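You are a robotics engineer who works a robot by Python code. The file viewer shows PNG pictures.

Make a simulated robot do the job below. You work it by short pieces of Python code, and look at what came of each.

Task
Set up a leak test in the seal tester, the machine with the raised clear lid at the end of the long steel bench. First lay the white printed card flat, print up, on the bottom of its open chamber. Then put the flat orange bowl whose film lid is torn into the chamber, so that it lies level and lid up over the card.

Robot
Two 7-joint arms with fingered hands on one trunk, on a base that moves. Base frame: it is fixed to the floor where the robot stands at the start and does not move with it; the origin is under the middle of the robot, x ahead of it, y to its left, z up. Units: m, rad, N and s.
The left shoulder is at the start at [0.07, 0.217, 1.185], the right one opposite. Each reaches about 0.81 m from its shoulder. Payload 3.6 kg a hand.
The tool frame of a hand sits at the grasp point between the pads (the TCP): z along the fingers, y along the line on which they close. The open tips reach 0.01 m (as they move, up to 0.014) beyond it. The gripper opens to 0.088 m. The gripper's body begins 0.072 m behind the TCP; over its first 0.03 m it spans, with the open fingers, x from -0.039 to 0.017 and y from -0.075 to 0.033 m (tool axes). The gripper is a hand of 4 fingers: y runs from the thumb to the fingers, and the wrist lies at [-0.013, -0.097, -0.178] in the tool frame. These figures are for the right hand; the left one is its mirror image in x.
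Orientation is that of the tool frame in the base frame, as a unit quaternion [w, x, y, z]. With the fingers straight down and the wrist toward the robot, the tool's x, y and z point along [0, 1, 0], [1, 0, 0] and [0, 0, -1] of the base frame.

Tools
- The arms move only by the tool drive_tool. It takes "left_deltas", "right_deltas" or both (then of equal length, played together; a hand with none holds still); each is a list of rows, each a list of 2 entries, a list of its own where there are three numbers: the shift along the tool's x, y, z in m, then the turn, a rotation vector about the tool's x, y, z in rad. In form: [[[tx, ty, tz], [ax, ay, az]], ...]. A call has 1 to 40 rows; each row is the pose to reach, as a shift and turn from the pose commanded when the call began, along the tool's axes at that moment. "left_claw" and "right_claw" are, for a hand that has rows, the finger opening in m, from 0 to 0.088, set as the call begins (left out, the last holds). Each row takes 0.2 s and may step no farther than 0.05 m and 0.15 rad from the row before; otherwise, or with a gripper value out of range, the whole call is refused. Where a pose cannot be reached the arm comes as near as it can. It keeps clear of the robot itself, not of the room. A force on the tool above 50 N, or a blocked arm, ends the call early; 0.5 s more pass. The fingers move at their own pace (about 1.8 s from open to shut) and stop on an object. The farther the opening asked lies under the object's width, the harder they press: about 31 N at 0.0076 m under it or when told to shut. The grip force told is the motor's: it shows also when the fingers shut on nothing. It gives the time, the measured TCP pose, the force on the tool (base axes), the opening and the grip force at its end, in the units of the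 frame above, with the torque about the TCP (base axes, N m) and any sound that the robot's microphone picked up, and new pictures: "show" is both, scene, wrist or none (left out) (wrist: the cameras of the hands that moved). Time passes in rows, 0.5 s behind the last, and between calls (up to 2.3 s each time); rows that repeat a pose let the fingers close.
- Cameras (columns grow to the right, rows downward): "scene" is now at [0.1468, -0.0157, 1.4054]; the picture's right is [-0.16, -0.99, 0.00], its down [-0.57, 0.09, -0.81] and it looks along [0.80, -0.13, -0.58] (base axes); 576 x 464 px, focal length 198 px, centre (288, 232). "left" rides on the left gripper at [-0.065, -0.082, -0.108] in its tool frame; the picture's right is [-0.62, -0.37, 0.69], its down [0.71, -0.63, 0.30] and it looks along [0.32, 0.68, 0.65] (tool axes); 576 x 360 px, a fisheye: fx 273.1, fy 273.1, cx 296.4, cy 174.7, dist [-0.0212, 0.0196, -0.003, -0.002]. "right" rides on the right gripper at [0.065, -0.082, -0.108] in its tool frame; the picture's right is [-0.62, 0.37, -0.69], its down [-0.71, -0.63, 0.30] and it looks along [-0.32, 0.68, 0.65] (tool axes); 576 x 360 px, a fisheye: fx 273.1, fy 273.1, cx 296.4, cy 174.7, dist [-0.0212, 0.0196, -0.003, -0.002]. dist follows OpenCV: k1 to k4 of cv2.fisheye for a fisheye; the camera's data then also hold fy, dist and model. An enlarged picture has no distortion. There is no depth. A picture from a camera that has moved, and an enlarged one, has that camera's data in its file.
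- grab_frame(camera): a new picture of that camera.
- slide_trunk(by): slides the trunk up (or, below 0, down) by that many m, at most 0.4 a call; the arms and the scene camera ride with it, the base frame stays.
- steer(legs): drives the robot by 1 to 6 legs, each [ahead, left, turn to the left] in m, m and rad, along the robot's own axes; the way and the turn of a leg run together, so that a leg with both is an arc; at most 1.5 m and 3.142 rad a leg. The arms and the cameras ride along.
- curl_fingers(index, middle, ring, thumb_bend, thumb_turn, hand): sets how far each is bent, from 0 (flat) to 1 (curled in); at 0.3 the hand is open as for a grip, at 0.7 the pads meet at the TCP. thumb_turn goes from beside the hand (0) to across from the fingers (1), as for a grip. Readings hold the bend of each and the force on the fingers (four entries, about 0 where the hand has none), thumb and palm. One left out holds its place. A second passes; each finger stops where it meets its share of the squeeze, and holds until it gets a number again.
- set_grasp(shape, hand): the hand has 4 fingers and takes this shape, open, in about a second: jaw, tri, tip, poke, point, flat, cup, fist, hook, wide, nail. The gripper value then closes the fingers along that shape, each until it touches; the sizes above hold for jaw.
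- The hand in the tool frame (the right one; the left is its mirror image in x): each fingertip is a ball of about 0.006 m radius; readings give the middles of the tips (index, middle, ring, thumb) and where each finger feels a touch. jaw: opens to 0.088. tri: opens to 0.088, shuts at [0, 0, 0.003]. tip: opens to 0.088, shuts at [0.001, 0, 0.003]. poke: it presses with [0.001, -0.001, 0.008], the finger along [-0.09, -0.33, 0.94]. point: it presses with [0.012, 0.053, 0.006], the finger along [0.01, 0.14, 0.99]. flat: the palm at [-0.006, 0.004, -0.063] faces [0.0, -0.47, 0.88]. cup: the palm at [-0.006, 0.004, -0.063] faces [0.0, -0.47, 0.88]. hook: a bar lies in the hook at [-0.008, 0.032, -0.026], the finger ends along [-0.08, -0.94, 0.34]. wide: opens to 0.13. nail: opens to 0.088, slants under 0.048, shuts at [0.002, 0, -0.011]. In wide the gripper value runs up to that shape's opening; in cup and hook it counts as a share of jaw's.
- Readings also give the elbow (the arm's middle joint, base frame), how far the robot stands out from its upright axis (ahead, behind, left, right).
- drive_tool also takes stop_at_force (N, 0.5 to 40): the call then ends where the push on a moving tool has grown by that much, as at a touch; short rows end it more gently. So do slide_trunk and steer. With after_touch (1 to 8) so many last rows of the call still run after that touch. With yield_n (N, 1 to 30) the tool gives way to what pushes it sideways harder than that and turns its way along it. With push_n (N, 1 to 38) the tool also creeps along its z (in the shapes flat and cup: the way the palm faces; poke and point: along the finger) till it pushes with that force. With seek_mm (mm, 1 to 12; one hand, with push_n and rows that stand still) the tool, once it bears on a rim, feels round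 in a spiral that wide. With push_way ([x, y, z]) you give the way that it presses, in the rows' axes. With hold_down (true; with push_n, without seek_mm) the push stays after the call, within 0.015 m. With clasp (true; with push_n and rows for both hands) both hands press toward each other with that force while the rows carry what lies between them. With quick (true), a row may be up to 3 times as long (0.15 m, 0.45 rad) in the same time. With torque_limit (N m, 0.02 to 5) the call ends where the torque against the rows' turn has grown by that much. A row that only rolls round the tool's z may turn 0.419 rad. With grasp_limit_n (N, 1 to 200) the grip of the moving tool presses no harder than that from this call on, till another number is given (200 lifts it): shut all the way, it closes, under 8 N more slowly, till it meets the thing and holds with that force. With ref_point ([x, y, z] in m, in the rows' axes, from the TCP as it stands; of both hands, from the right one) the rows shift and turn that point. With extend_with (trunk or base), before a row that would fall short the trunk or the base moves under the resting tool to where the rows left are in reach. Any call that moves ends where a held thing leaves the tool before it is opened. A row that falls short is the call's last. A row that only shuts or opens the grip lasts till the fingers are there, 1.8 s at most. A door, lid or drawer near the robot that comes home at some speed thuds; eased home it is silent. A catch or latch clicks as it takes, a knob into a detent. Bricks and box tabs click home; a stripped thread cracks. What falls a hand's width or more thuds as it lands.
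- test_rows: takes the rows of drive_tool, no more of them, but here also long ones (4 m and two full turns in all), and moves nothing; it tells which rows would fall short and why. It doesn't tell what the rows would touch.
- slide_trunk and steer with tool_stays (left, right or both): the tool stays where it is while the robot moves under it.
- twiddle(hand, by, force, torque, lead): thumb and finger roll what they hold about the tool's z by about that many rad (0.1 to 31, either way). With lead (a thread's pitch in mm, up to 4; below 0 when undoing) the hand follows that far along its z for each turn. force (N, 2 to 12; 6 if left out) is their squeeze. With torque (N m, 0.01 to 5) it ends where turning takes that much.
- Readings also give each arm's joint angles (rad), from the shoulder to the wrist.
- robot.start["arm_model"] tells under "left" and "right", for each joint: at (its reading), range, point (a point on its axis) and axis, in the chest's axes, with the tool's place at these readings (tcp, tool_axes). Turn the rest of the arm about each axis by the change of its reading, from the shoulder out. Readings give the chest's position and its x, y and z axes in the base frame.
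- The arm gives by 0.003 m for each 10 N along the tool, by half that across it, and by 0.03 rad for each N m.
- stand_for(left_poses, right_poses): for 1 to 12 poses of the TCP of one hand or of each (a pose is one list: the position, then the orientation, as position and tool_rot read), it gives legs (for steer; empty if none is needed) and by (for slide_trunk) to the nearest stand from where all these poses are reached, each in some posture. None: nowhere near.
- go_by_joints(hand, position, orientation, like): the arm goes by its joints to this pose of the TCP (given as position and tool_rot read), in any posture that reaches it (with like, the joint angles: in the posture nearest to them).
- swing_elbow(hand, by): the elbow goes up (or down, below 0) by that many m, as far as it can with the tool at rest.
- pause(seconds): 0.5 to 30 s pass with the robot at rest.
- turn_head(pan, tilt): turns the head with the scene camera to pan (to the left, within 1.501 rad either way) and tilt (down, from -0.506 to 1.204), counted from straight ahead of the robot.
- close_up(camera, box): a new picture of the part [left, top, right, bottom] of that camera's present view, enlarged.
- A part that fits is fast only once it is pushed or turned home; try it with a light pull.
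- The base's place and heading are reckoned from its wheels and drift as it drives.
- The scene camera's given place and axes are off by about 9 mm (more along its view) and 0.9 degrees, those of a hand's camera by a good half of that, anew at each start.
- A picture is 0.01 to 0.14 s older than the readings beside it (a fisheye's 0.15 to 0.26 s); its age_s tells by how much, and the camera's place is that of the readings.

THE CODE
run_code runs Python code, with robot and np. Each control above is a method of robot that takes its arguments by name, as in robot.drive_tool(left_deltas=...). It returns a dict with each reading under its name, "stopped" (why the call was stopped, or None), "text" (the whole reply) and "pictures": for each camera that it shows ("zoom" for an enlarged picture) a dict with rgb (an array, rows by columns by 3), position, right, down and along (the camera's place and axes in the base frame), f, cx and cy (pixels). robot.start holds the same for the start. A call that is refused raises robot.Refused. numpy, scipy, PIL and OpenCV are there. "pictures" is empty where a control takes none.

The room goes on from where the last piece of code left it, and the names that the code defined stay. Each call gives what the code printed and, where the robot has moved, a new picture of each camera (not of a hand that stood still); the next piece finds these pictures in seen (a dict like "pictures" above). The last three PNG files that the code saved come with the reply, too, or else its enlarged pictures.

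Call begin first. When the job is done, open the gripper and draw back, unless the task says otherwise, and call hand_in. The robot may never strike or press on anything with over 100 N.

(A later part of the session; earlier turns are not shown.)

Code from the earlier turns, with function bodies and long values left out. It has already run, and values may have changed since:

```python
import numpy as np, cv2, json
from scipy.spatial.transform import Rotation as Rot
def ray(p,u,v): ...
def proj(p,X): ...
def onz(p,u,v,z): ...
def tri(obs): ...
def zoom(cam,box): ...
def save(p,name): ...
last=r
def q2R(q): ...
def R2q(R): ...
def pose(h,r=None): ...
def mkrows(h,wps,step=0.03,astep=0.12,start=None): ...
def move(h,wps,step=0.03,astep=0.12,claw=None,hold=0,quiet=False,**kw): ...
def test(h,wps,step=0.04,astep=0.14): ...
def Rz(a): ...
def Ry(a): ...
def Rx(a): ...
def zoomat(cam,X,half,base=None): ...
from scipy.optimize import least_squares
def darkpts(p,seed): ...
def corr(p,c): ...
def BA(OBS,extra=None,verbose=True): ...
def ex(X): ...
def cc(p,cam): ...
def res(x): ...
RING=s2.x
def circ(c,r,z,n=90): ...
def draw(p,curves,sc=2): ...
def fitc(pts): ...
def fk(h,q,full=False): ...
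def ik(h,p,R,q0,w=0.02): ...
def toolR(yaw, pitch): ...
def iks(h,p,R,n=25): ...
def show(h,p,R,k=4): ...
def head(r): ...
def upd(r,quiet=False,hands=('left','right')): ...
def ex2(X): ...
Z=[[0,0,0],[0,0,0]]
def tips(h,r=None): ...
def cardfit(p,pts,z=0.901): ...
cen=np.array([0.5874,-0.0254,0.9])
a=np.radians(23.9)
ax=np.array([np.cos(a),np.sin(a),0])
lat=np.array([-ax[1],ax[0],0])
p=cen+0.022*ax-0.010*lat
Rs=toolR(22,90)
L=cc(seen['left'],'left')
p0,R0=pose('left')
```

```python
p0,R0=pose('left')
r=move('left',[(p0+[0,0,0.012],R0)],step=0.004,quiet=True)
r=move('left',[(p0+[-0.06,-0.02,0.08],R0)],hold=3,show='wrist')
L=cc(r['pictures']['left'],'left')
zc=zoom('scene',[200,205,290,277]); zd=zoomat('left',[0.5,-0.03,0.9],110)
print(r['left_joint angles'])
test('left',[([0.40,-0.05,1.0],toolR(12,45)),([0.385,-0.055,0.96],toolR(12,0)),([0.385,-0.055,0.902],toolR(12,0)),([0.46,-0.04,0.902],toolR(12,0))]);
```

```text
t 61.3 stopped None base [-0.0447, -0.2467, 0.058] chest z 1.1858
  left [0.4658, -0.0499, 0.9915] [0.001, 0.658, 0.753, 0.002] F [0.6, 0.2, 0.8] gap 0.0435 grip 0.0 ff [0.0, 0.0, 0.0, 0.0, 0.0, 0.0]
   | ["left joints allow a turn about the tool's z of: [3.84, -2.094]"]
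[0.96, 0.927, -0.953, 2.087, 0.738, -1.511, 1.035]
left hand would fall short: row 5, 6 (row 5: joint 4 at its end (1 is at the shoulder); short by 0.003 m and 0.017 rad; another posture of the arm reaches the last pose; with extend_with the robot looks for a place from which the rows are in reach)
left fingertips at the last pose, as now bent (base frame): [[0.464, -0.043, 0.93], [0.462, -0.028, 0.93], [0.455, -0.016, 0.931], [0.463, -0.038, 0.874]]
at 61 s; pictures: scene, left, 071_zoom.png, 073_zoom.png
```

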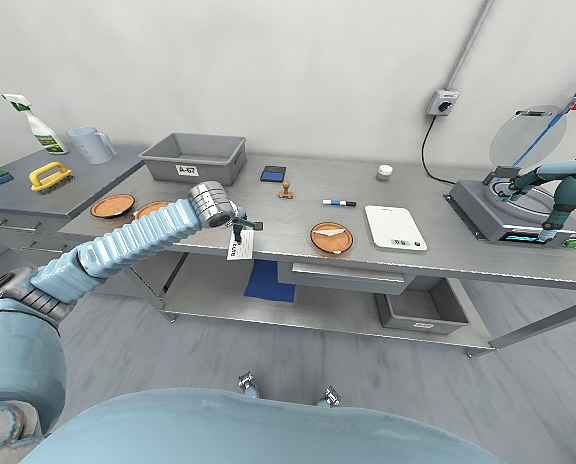

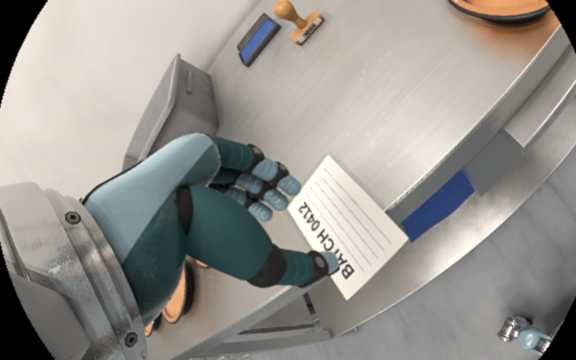

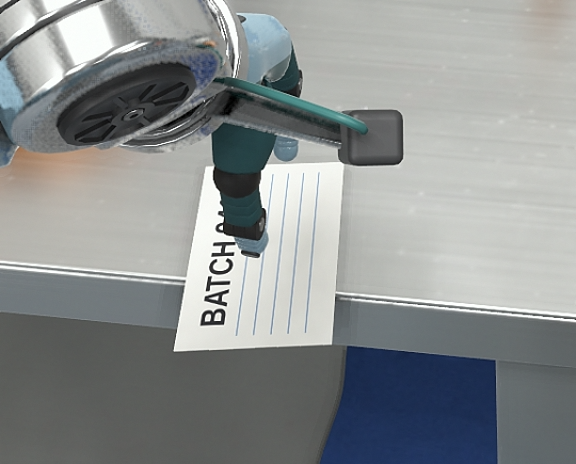

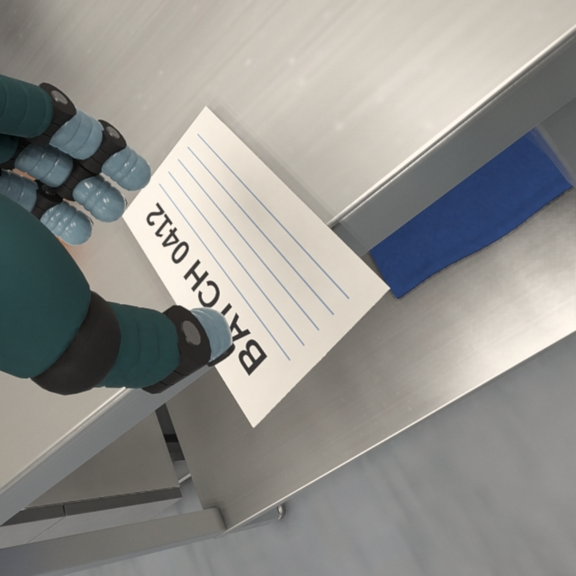

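```python
zdc=cc(zd,'left'); zcc=cc(zc,'scene')
CF=cardfit(zdc,{'B':(254,428),'2':(124,217),'2l':(206,106),'Bl':(389,289)},0.902)
cardfit(zcc,{'B':(174,351),'2':(206,167),'2l':(344,162),'Bl':(332,344)},0.902)
print(onz(zdc,333,226,0.901),onz(zdc,574,25,0.901))
a=np.radians(CF[2]); ax=np.array([np.cos(a),np.sin(a),0]); lat=np.array([-ax[1],ax[0],0]); cen=np.array([CF[0],CF[1],0.902])
G=cen-0.046*ax-0.004*lat; print('G',G)
pre=G-0.07*ax
wp=[([0.45,-0.05,1.0],toolR(CF[2],45)),([0.42,-0.055,0.99],toolR(CF[2],0)),(pre+[0,0,0.05],toolR(CF[2],0)),(pre,toolR(CF[2],0))]
t=test('left',wp)
```

```text
{'B': array([ 0.4348, -0.0022,  0.902 ]), '2': array([0.5551, 0.025 , 0.902 ]), '2l': array([ 0.5736, -0.0467,  0.902 ]), 'Bl': array([ 0.4518, -0.0745,  0.902 ])} fit [ 0.5038 -0.0246 13.0569] err 0.0019500692309863954
{'B': array([ 0.4348, -0.0013,  0.902 ]), '2': array([0.5584, 0.0269, 0.902 ]), '2l': array([ 0.5754, -0.047 ,  0.902 ]), 'Bl': array([ 0.4516, -0.0751,  0.902 ])} fit [ 0.505  -0.0241 12.8256] err 0.00017500915422501845
[ 0.4827 -0.0692  0.901 ] [ 0.4908 -0.1706  0.901 ]
G [ 0.4599 -0.0389  0.902 ]
every row is in reach
left fingertips at the last pose, as now bent (base frame): [[0.396, -0.058, 0.93], [0.394, -0.043, 0.93], [0.387, -0.031, 0.931], [0.395, -0.053, 0.874]]
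at 61 s; pictures: scene
```

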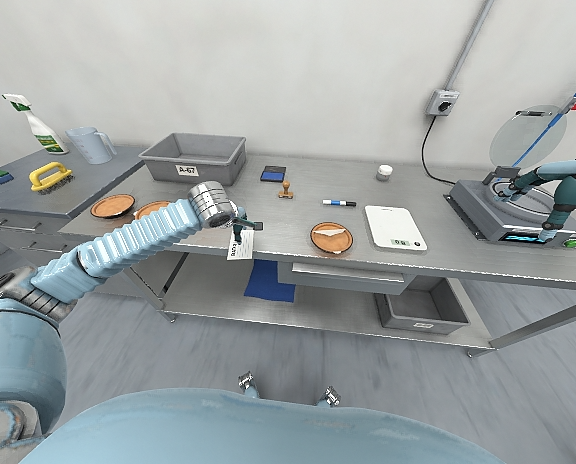

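```python
CF=np.array([0.5044,-0.0244,12.9])
r=move('left',wp,step=0.025,astep=0.1,hold=2,show='wrist')
print(r['left_joint angles'],r['left_elbow']); print(tips('left'))
zc=zoom('scene',[180,205,300,301])
```

```text
t 66.0 stopped None base [-0.0447, -0.2467, 0.058] chest z 1.1861
  left [0.3936, -0.0523, 0.9024] [0.439, 0.441, 0.552, 0.555] F [-0.2, 0.6, 0.6] gap 0.0435 grip 0.0 ff [0.0, 0.0, 0.1, 0.0, 0.0, 0.0]
   | ["left joints allow a turn about the tool's z of: [3.84, -1.222]"]
[0.443, 0.794, -1.524, 1.731, -1.655, -1.758, 2.105] [0.0955, 0.1543, 0.9907]
[[ 0.3975 -0.0562  0.9307]
 [ 0.3951 -0.0421  0.9306]
 [ 0.389  -0.03    0.9321]
 [ 0.396  -0.0511  0.8738]]
at 66 s; pictures: scene, left, 079_zoom.png
```

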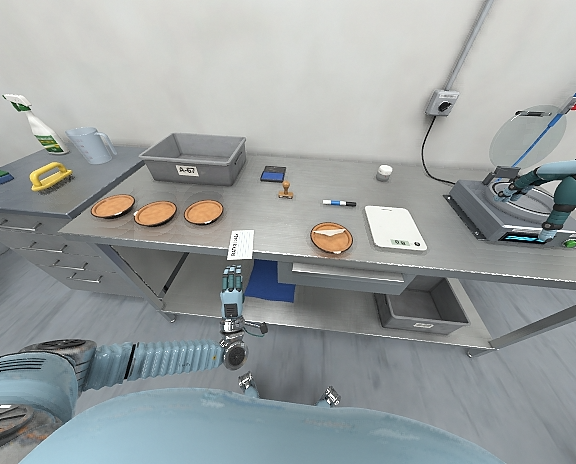

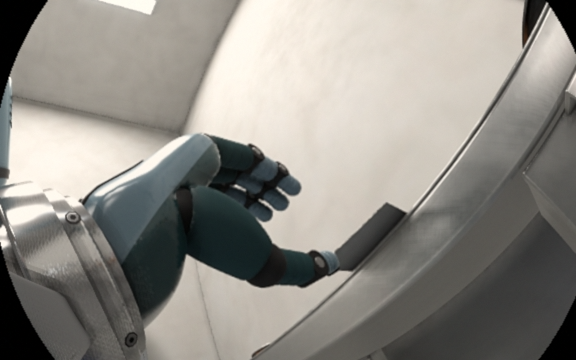

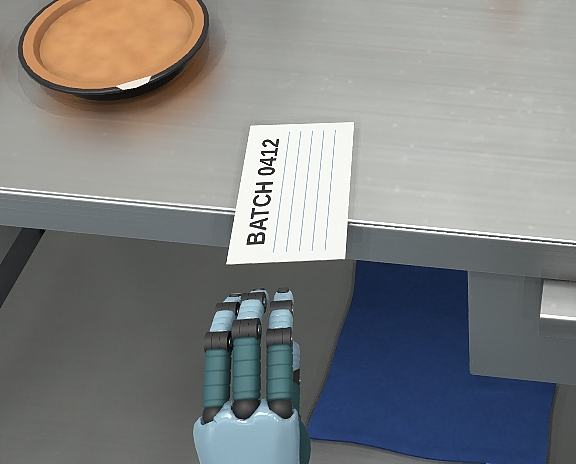

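```python
Rg=toolR(CF[2],0)
G=np.array([0.4605,-0.0395,0.9022])
r=move('left',[(G,Rg)],step=0.008,stop_at_force=4,claw=0.03,hold=1)
print(tips('left'))
zc=zoom('scene',[180,205,300,301]); zd=zoom('left',[220,120,420,320])
```

```text
t 69.1 stopped None base [-0.0447, -0.2467, 0.058] chest z 1.1857
  left [0.4605, -0.0398, 0.9012] [0.443, 0.438, 0.554, 0.552] F [0.1, 1.3, 0.6] gap 0.0316 grip 0.0 ff [0.0, 0.0, 0.1, 0.1, 0.0, 0.1]
   | ["left joints allow a turn about the tool's z of: [4.538, -1.222]"]
[[ 0.4651 -0.0435  0.9228]
 [ 0.4613 -0.0302  0.9228]
 [ 0.4553 -0.0172  0.9215]
 [ 0.4621 -0.0392  0.8806]]
at 69 s; pictures: scene, left, 082_zoom.png, 083_zoom.png
```

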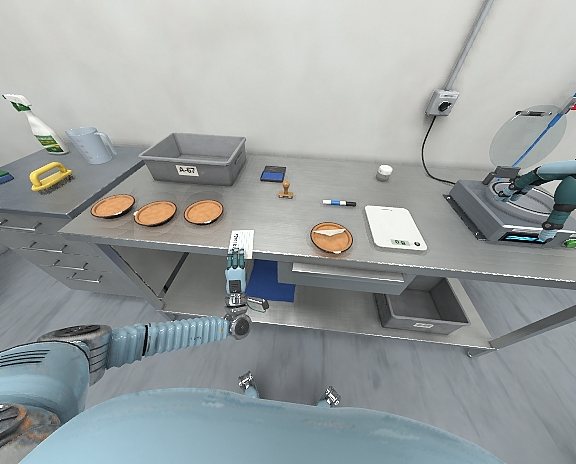

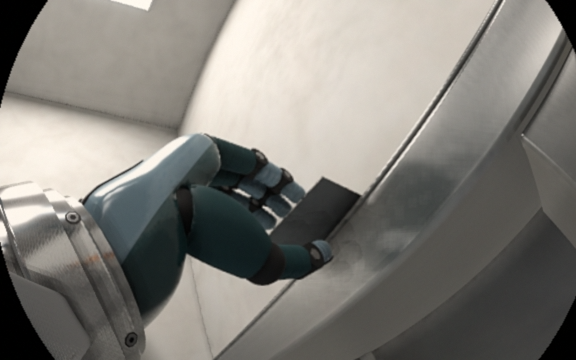

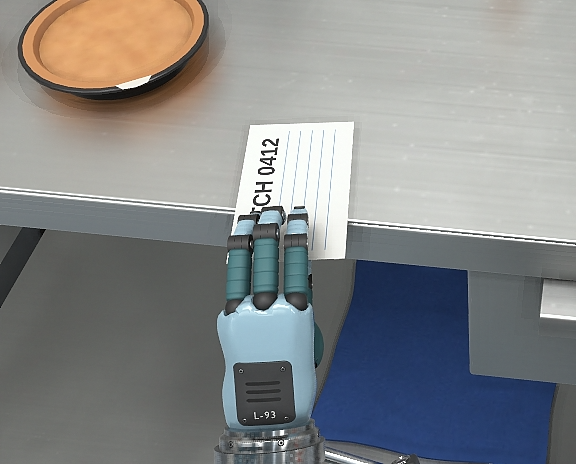

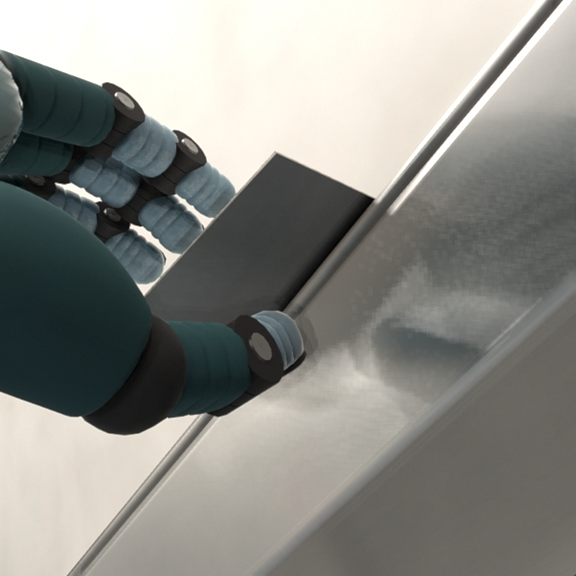

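```python
r=move('left',[(G+[0,0,0.001],Rg)],claw=0.018,hold=2,quiet=True)
r=upd(robot.drive_tool(left_deltas=[Z]*8,left_claw=0.0,grasp_limit_n=10,show='wrist'),hands=('left',))
print(r['left_fingertips'],r['left_bend']); print(tips('left'))
zc=zoom('scene',[180,205,300,301]); zd=zoom('left',[220,120,420,320])
```

```text
t 72.5 stopped None base [-0.0447, -0.2467, 0.058] chest z 1.1844
  left [0.4589, -0.0403, 0.9047] [0.44, 0.442, 0.551, 0.555] F [-0.4, 0.2, 0.5] gap 0.0 grip 10.5 ff [5.8, 1.7, 2.3, 0.0, 8.8, 0.0]
   | ["left joints allow a turn about the tool's z of: [4.538, -1.222]"]
[[-0.0052, 0.0052, 0.0027], [0.0092, 0.0028, 0.0034], [0.0233, 0.0007, 0.0008], [-0.0011, -0.007, 0.0017]] [0.7, 0.71, 0.71, 0.69, 1.0]
[[ 0.4627 -0.0448  0.9099]
 [ 0.4602 -0.0306  0.9076]
 [ 0.4545 -0.0174  0.9055]
 [ 0.4608 -0.041   0.8977]]
at 73 s; pictures: scene, left, 087_zoom.png, 088_zoom.png
```

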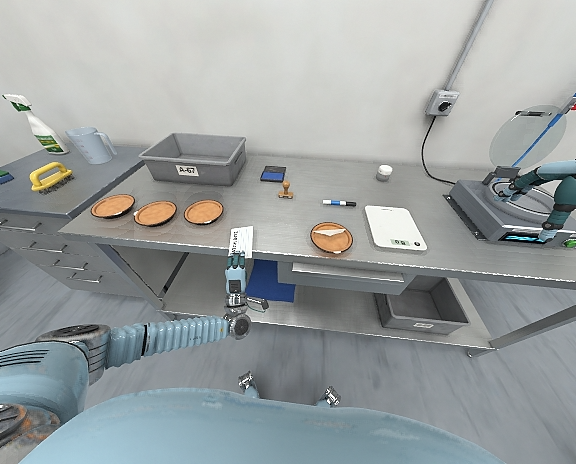

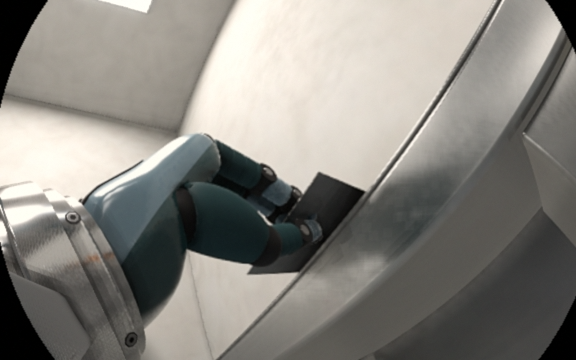

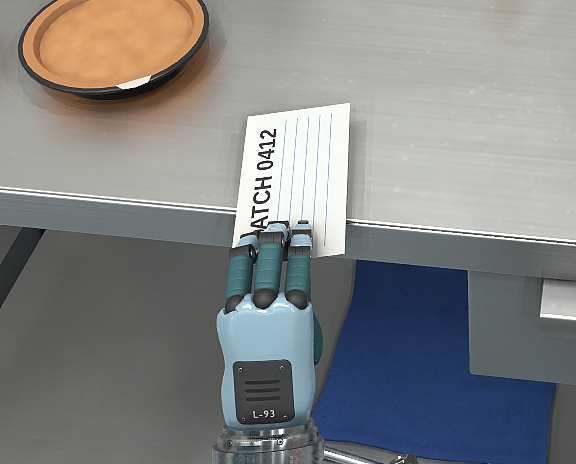

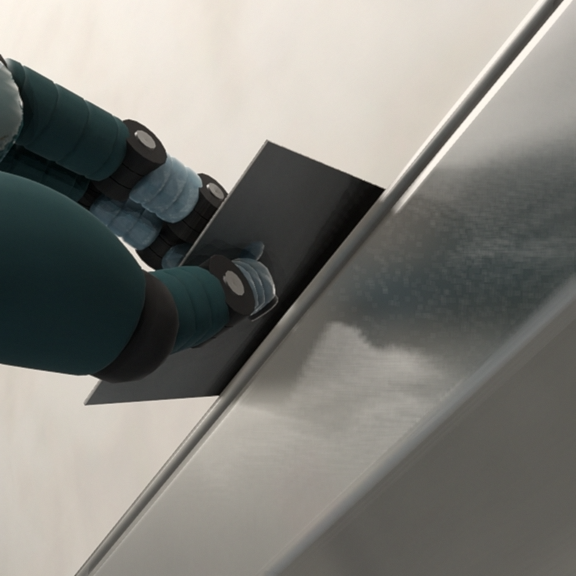

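```python
p0,R0=pose('left')
r=move('left',[(p0+[0,0,0.04],R0)],step=0.008,hold=1,quiet=True)
r=move('left',[(p0+[0.0,0,0.10],R0)],step=0.015,hold=3,show='wrist')
print(r['left_fingertips'])
zc=zoomat('scene',pose('left')[0]+[0.03,0,0],45); zd=zoom('left',[200,110,420,330])
```

```text
t 75.8 stopped None base [-0.0447, -0.2467, 0.058] chest z 1.1851
  left [0.4578, -0.0394, 1.0049] [0.439, 0.441, 0.551, 0.555] F [0.5, 0.2, 0.1] gap 0.0001 grip 9.7 ff [6.1, 1.4, 1.2, 0.0, 9.0, 0.0]
   | ["left joints allow a turn about the tool's z of: [4.712, -2.094]"]
[[-0.0046, 0.0045, 0.0025], [0.0092, 0.0028, 0.0034], [0.0228, -0.0008, 0.0], [0.0001, -0.0056, 0.002]]
at 76 s; pictures: scene, left, 093_zoom.png, 094_zoom.png
```

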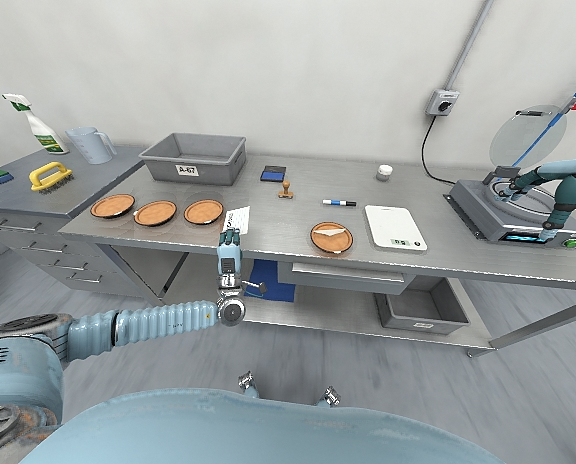

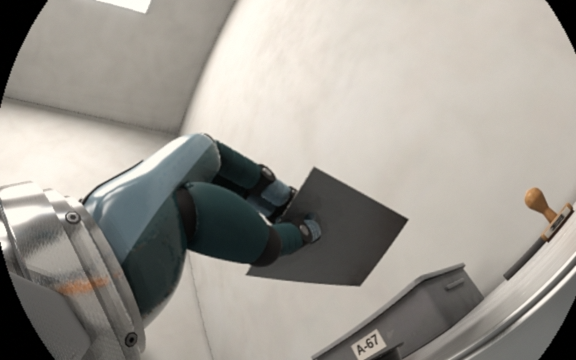

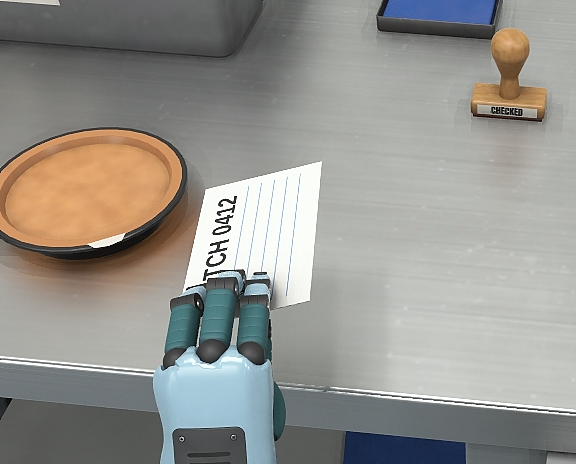

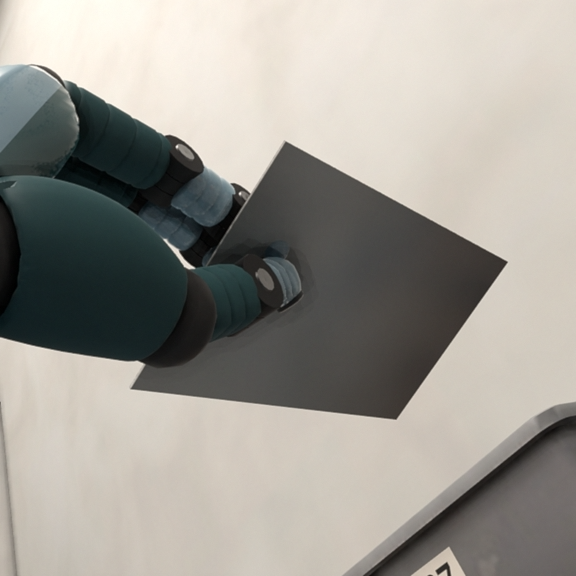

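```python
CM={'B':(-.0635,.038,0),'2':(.0635,.038,0),'2l':(.0635,-.038,0),'Bl':(-.0635,-.038,0)}
def cardpose(obs,c0,R0):
    def f(x):
        R=R0@Rot.from_rotvec(x[3:]).as_matrix(); return np.concatenate([(proj(p,x[:3]+R@np.array(CM[k]))-uv)/p['f']*500 for p,k,uv in obs])
    s=least_squares(f,np.r_[c0,0,0,0]); print('res',np.round(s.fun,1)); return s.x[:3],R0@Rot.from_rotvec(s.x[3:]).as_matrix()
zdc=cc(zd,'left'); zcc=cc(zc,'scene')
p0,R0=pose('left')
c,Rc=cardpose([(zdc,'Bl',(286,141)),(zdc,'2l',(508,262)),(zdc,'2',(397,419)),(zdc,'B',(131,389)),(zcc,'2l',(322,161)),(zcc,'2',(206,188)),(zcc,'Bl',(310,300))],p0+R0@[0,0,0.046],Rz(13))
cT=R0.T@(c-p0); RcT=R0.T@Rc
print(c,Rot.from_matrix(Rc).as_euler('ZYX',degrees=True)); print(cT); print(RcT)
for k in CM: print(k,cT+RcT@np.array(CM[k]))
```

```text
res [ 0.3 -0.1  0.8 -0.6 -0.2  0.3 -0.8  0.4 -0.1 -0.9 -0.2 -0.5  0.1 -1. ]
[ 0.5055 -0.0227  1.0018] [ 13.7772   2.4201 -13.6155]
[ 0.0055 -0.0033  0.0502]
[[ 0.0136  0.9703  0.2415]
 [-0.045  -0.2407  0.9696]
 [ 0.9989 -0.024   0.0404]]
B [ 0.0415 -0.0096 -0.0141]
2 [ 0.0432 -0.0153  0.1127]
2l [-0.0305  0.003   0.1146]
Bl [-0.0322  0.0087 -0.0123]
at 76 s; pictures: none, as the robot has not moved
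```

```python
def toolfor(cardpt,where,yaw,pitch,roll=0):
    Rc=Rz(yaw)@Ry(pitch)@Rx(roll); Rt=Rc@RcT.T
    return np.array(where)-Rt@(cT+RcT@np.array(cardpt)),Rt
pt,Rt=toolfor([0,0,0],[0.53,-0.05,1.11],5,25)
test('left',[(pt,Rt)])
r=move('left',[(pt,Rt)],step=0.015,astep=0.06,hold=1)
print(r['left_joint angles'],r['left_elbow'])
```

```text
every row is in reach
left fingertips at the last pose, as now bent (base frame): [[0.49, -0.065, 1.133], [0.49, -0.051, 1.134], [0.486, -0.037, 1.134], [0.485, -0.058, 1.124]]
t 78.2 stopped None base [-0.0447, -0.2467, 0.058] chest z 1.1859
  left [0.4865, -0.0595, 1.1307] [0.33, 0.639, 0.535, 0.443] F [-0.2, -0.6, -0.4] gap 0.0 grip 10.2 ff [6.7, 0.8, 2.0, 0.0, 9.6, 0.0]
   | ["left joints allow a turn about the tool's z of: [0.873, -2.269]"]
[0.937, 1.225, -1.187, 2.381, -0.576, -0.99, 1.508] [0.1004, 0.2307, 1.1234]
at 78 s; pictures: scene, left
```

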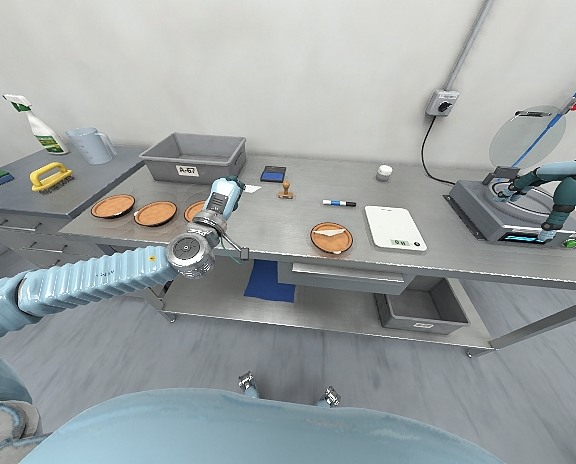

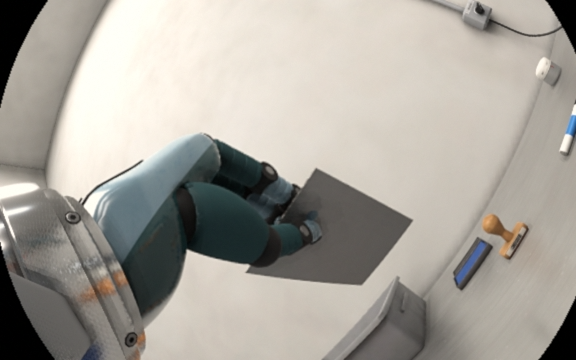

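```python
assert last['left_grip_force']>5 and last['left_position'][2]>1.08
r=upd(robot.steer(legs=[[0.0,-0.83,0.0],[0.08,0,0]]))
r=upd(robot.turn_head(pan=0.1,tilt=0.6),quiet=True)
```

```text
t 91.0 stopped None base [0.0789, -1.0602, 0.06] chest z 1.1859
  left [0.6062, -0.8694, 1.1303] [0.33, 0.635, 0.537, 0.445] F [-0.4, 0.9, -0.1] gap 0.0 grip 10.0 ff [6.4, 0.9, 1.9, 0.0, 9.3, 0.0]
  right [0.5276, -1.3982, 1.1996] [0.002, 0.681, 0.732, 0.0] F [-0.4, 0.5, 0.2] gap 0.0876 grip 0.1 ff [0.0, 0.0, 0.1, 0.0, 0.0, 0.0]
   | []
at 92 s; pictures: scene, right, left
```

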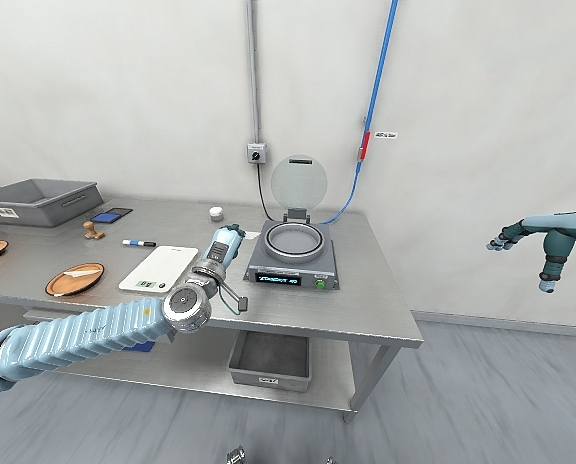

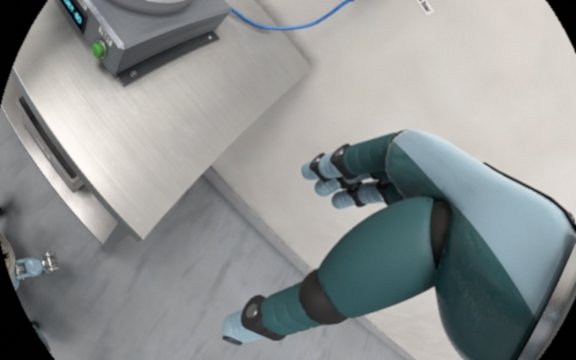

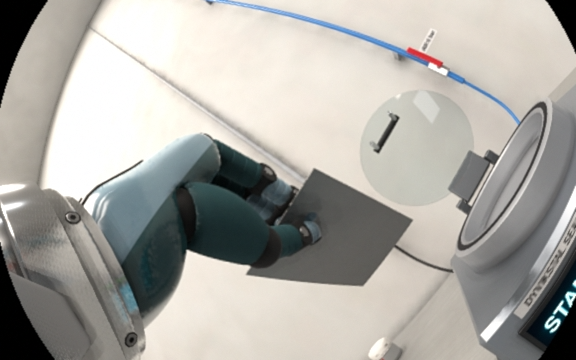

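```python
def ringfit(pics,z=None,c0=None):
    c0=RING if c0 is None else c0
    allp=[]
    for p in pics:
        seed=[proj(p,X) for X in circ(c0,0.0967,1.0125,20)]
        allp.append(darkpts(p,seed))
    print([len(a) for a in allp])
    def res(x):
        return [np.linalg.norm(onz(p,u,v,x[2] if z is None else z)[:2]-x[:2])-0.0967 for p,pts in zip(pics,allp) for u,v in pts]+[1e-4*(x[2]-1.0125)]
    s=least_squares(res,[c0[0],c0[1],1.0125],loss='soft_l1',f_scale=0.001); print('ring',s.x,np.std(s.fun)); return s.x
ts3=zoom('scene',[240,205,350,293]); ts3c=cc(ts3,'scene')
def tobody(p,R):
    ch=np.array(last['chest axes']).T; return ch.T@(np.array(p)-last['chest position']),ch.T@R
pp,RR=tobody([0.70,-1.27,1.12],toolR(60,90)); show('right',pp,RR,6)
save(draw(ts3c,[circ(RING,0.0967,1.0125)]),'a.png')
```

```text
right [ 0.6079 -0.2476 -0.0665] 10
    0.75 [ 1.88  0.9  -1.7   1.25  2.11 -1.22 -0.68] elbow [ 0.26 -0.42  0.05]
    0.62 [ 1.54  0.88 -1.18  1.25  1.81 -1.39 -0.61] elbow [ 0.27 -0.41  0.01]
    0.5 [ 1.74  0.91 -1.5   1.25 -1.15  1.28  2.5 ] elbow [ 0.26 -0.42  0.04]
    0.42 [ 2.15  0.84 -2.15  1.25 -0.74  1.09  2.35] elbow [ 0.25 -0.41  0.1 ]
    0.23 [ 1.14  0.54 -0.33  1.25  1.18 -1.78 -0.63] elbow [ 0.3  -0.35 -0.08]
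    0.05 [ 1.09  0.3   0.    1.25  0.81 -1.96 -0.76] elbow [ 0.32 -0.3  -0.1 ]
at 92 s; pictures: a.png
```

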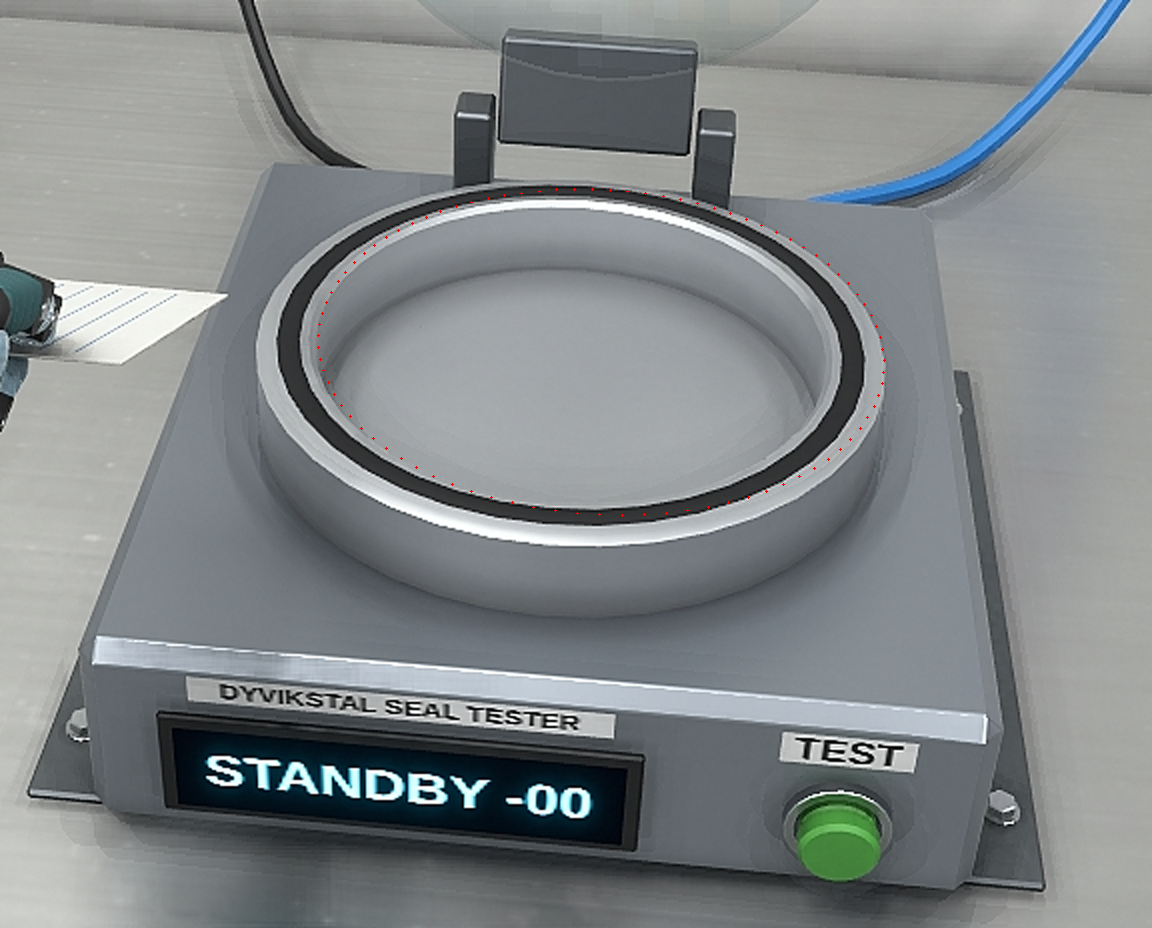

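```python
RING2=ringfit([ts3c],z=1.0125,c0=[0.806,-0.9885])
r=upd(robot.go_by_joints(hand='right',position=[0.58,-1.40,1.2],orientation=R2q(toolR(45,90)),like=[1.5,0.9,-1.0,1.6,1.6,-1.4,-0.6]))
print(r['right_joint angles'],r['right_elbow'])
r=move('right',[([0.74,-1.22,1.10],toolR(55,90))],hold=2,show='wrist')
print(r['right_joint angles'],r['right_elbow'])
```

```text
[68]
ring [ 0.8032 -0.9886  1.0125] 0.00014918591891062815
t 98.8 stopped None base [0.0786, -1.0602, 0.06] chest z 1.1906
  left [0.6069, -0.8715, 1.129] [0.33, 0.637, 0.537, 0.445] F [0.6, -0.2, -0.7] gap 0.0 grip 10.1 ff [6.3, 0.9, 1.7, 0.1, 8.9, 0.1]
  right [0.5794, -1.3995, 1.2001] [-0.001, 0.382, 0.924, 0.001] F [0.2, -0.7, 1.0] gap 0.0876 grip 0.1 ff [0.0, 0.0, 0.1, 0.0, 0.0, 0.0]
   | []
[1.285, 1.335, -0.663, 1.639, 1.812, -1.606, -0.367] [0.2635, -1.531, 1.1909]
t 101.3 stopped None base [0.0786, -1.0602, 0.06] chest z 1.1862
  right [0.7402, -1.2204, 1.0978] [0.0, 0.299, 0.954, 0.0] F [-0.5, -0.3, 0.6] gap 0.0876 grip 0.0 ff [0.0, 0.0, 0.0, 0.1, 0.0, 0.0]
   | ["right joints allow a turn about the tool's z of: [2.618, -0.524]"]
[1.37, 0.611, -0.88, 1.105, 1.461, -1.428, -0.515] [0.4102, -1.4002, 1.1566]
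at 101 s; pictures: scene, right
```

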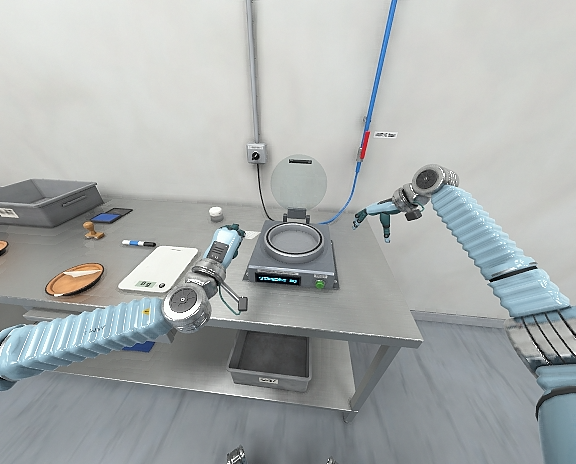

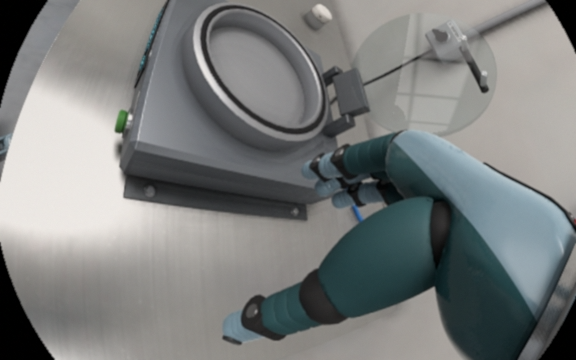

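```python
r=move('right',[([0.77,-1.21,1.11],toolR(80,85))],hold=3,show='wrist')
zr2=cc(zoomat('right',[0.803,-0.988,1.03],100),'right')
RING2=ringfit([zr2],z=1.0125,c0=RING2); ringfit([zr2,ts3c],c0=RING2)
zd=zoom('left',[200,110,420,330])
```

```text
t 102.7 stopped None base [0.0786, -1.0602, 0.06] chest z 1.1864
  right [0.7671, -1.2115, 1.1112] [0.006, 0.106, 0.993, 0.042] F [-0.1, 0.2, 0.7] gap 0.0876 grip 0.0 ff [0.0, 0.0, 0.0, 0.0, 0.0, 0.1]
   | ['right hand out of reach, approached as far as the arm can: row 4 (row 4: the arm is stretched; short by 0.003 m and 0.035 rad)', "right joints allow a turn about the tool's z of: [0.0, 0.0]"]
[15]
ring [ 0.8055 -0.9942  1.0125] 0.00011587573803351893
[49, 27]
ring [ 0.806  -0.9916  1.0111] 0.0008315628790843604
at 103 s; pictures: scene, right, 108_zoom.png, 109_zoom.png
```

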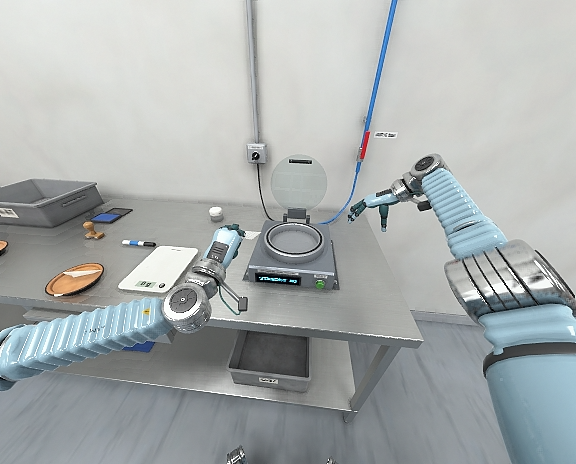

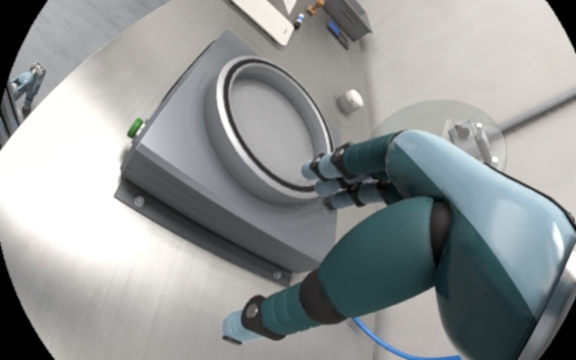

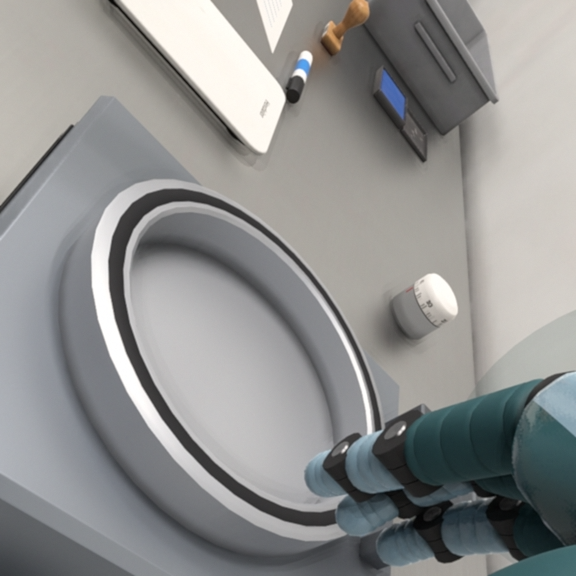

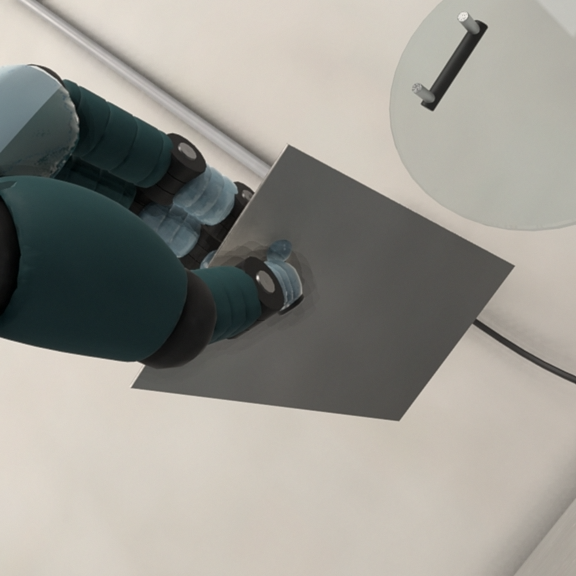

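```python
zdc=cc(zd,'left'); p0,R0=pose('left')
c,Rc=cardpose([(zdc,'Bl',(289,144)),(zdc,'2l',(515,266)),(zdc,'2',(400,421)),(zdc,'B',(131,388)),(ts3c,'2l',(114,147))][:4],p0+R0@cT,R0@RcT)
cT=R0.T@(c-p0); RcT=R0.T@Rc; print(cT,RcT,Rot.from_matrix(Rc).as_euler('ZYX',degrees=True))
RC=np.array([0.805,-0.991]); FZ=0.983
YW=0
dirx=Rz(YW)@[1,0,0]
far=np.r_[RC,FZ]+0.066*dirx
pt,Rt=toolfor([0.0635,0,0],far+[0,0,0.045],YW,40)
pu,Ru=toolfor([0.0635,0,0],far+[-0.06,0.03,0.08],YW,36)
print(pt,pu)
test('left',[(pu,Ru),(pt,Rt),(pt-[0,0,0.05],Rt)])
r=move('left',[(pu,Ru),(pt,Rt)],step=0.015,astep=0.06,hold=2,show='both')
print(r['left_joint angles'],r['left_elbow'])
zr3=zoom('right',[120,0,360,220]); zs3=zoom('scene',[230,195,350,291])
```

```text
res [-0.1  0.1  0.2 -0.3 -0.3  0.3  0.1 -0.1]
[ 0.0074 -0.0045  0.0519] [[ 0.0078  0.9751  0.2216]
 [-0.0592 -0.2208  0.9735]
 [ 0.9982 -0.0207  0.056 ]] [ 4.7663 26.0333  1.1118]
[ 0.7823 -0.9982  1.1023] [ 0.7173 -0.9682  1.1309]
every row is in reach
left fingertips at the last pose, as now bent (base frame): [[0.788, -1.002, 1.053], [0.789, -0.987, 1.054], [0.786, -0.974, 1.056], [0.781, -0.995, 1.046]]
t 106.7 stopped None base [0.0786, -1.0602, 0.06] chest z 1.1856
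  left [0.7829, -0.9987, 1.1026] [0.285, 0.702, 0.555, 0.343] F [0.1, -0.3, -0.4] gap 0.0 grip 9.8 ff [6.4, 1.0, 1.7, 0.1, 9.3, 0.1]
   | ["left joints allow a turn about the tool's z of: [1.222, -1.571]"]
[1.206, 0.492, -1.25, 1.559, -0.18, -0.794, 1.21] [0.3739, -0.7169, 1.1016]
at 107 s; pictures: scene, left, 113_zoom.png, 114_zoom.png
```

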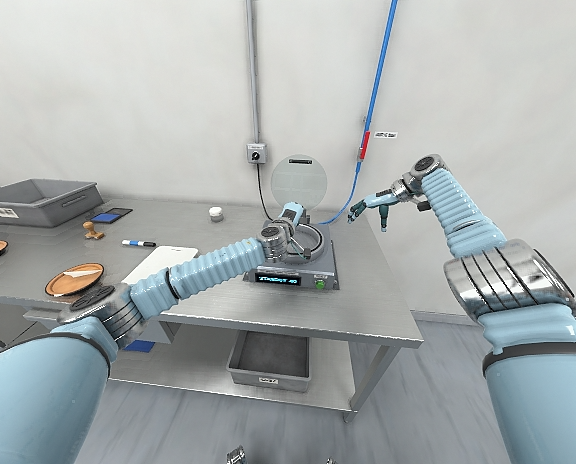

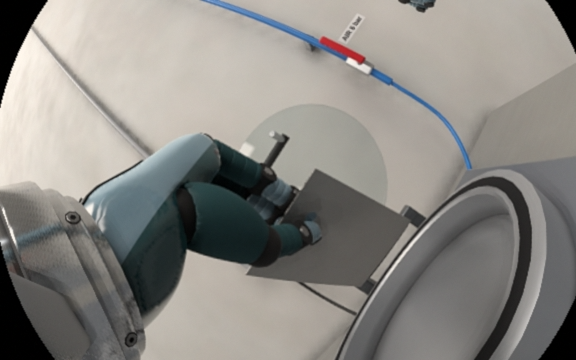

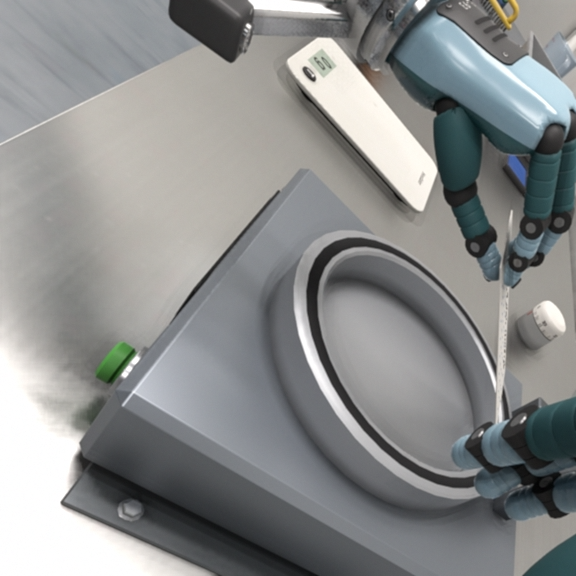

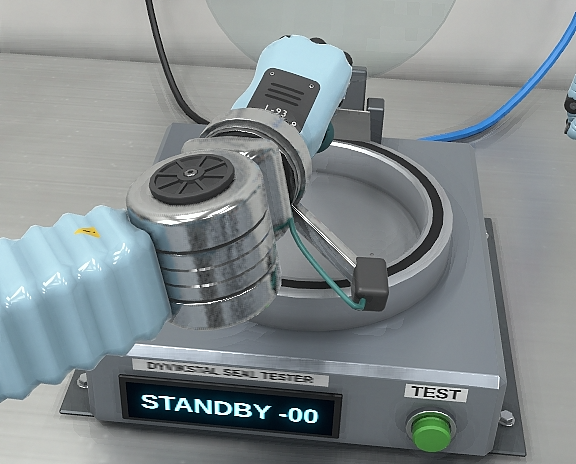

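```python
Lp=cc(r['pictures']['left'],'left')
zl4=cc(zoom('left',[300,130,560,360]),'left')
RL=ringfit([zl4],z=1.0125,c0=RC)
p0,R0=pose('left')
cardpts=[p0+R0@(cT+RcT@np.array(CM[k])) for k in CM]; print(cardpts)
edge=[a+(b-a)*t for a,b in zip(cardpts,cardpts[1:]+cardpts[:1]) for t in np.linspace(0,1,12)]
save(draw(zl4,[circ(RC,0.0967,1.0125),circ(RC,0.087,0.983),edge]),'a.png')
```

```text
[19]
ring [ 0.7981 -0.9925  1.0125] 0.0019024471437037384
[array([ 0.7743, -0.9536,  1.1101]), array([ 0.8713, -0.9534,  1.028 ]), array([ 0.8713, -1.0294,  1.0279]), array([ 0.7744, -1.0296,  1.11  ])]
at 107 s; pictures: a.png
```

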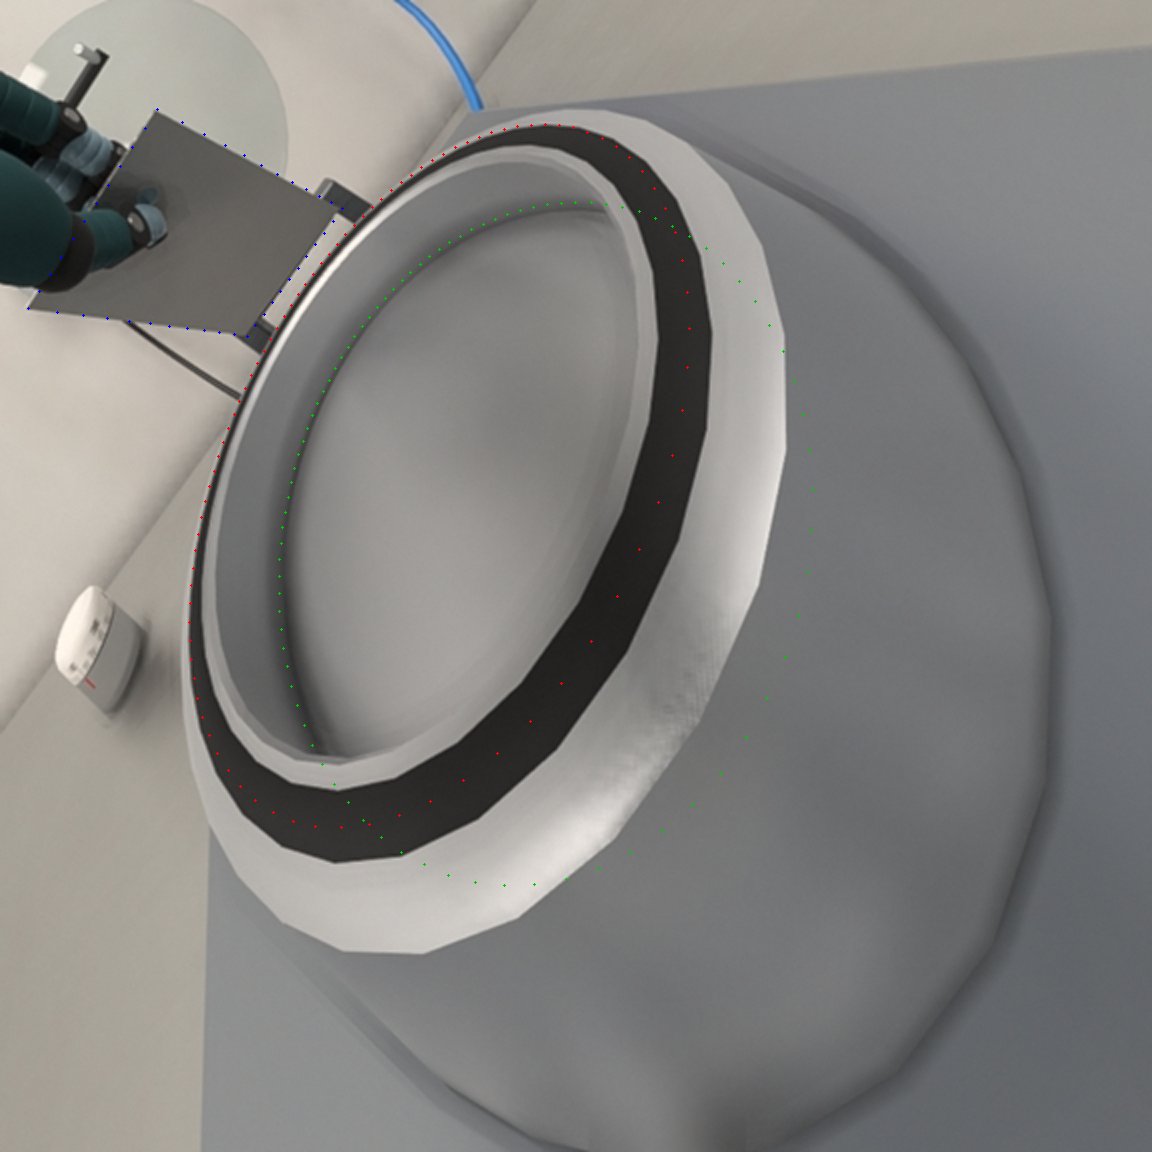

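```python
p0,R0=pose('left')
r=move('left',[(p0+[-0.001,0,-0.047],R0)],step=0.005,stop_at_force=4,hold=1,show='wrist')
zr3=zoom('right',[150,20,360,220]); zd=zoom('left',[200,110,460,340])
```

```text
t 109.2 stopped None base [0.0786, -1.0602, 0.06] chest z 1.186
  left [0.7826, -0.9968, 1.0546] [0.285, 0.702, 0.555, 0.343] F [-0.5, 0.2, -0.5] gap 0.0 grip 10.0 ff [6.4, 1.9, 1.2, 0.0, 9.5, 0.0]
   | ["left joints allow a turn about the tool's z of: [2.793, -1.571]"]
at 109 s; pictures: scene, left, 118_zoom.png, 119_zoom.png
```

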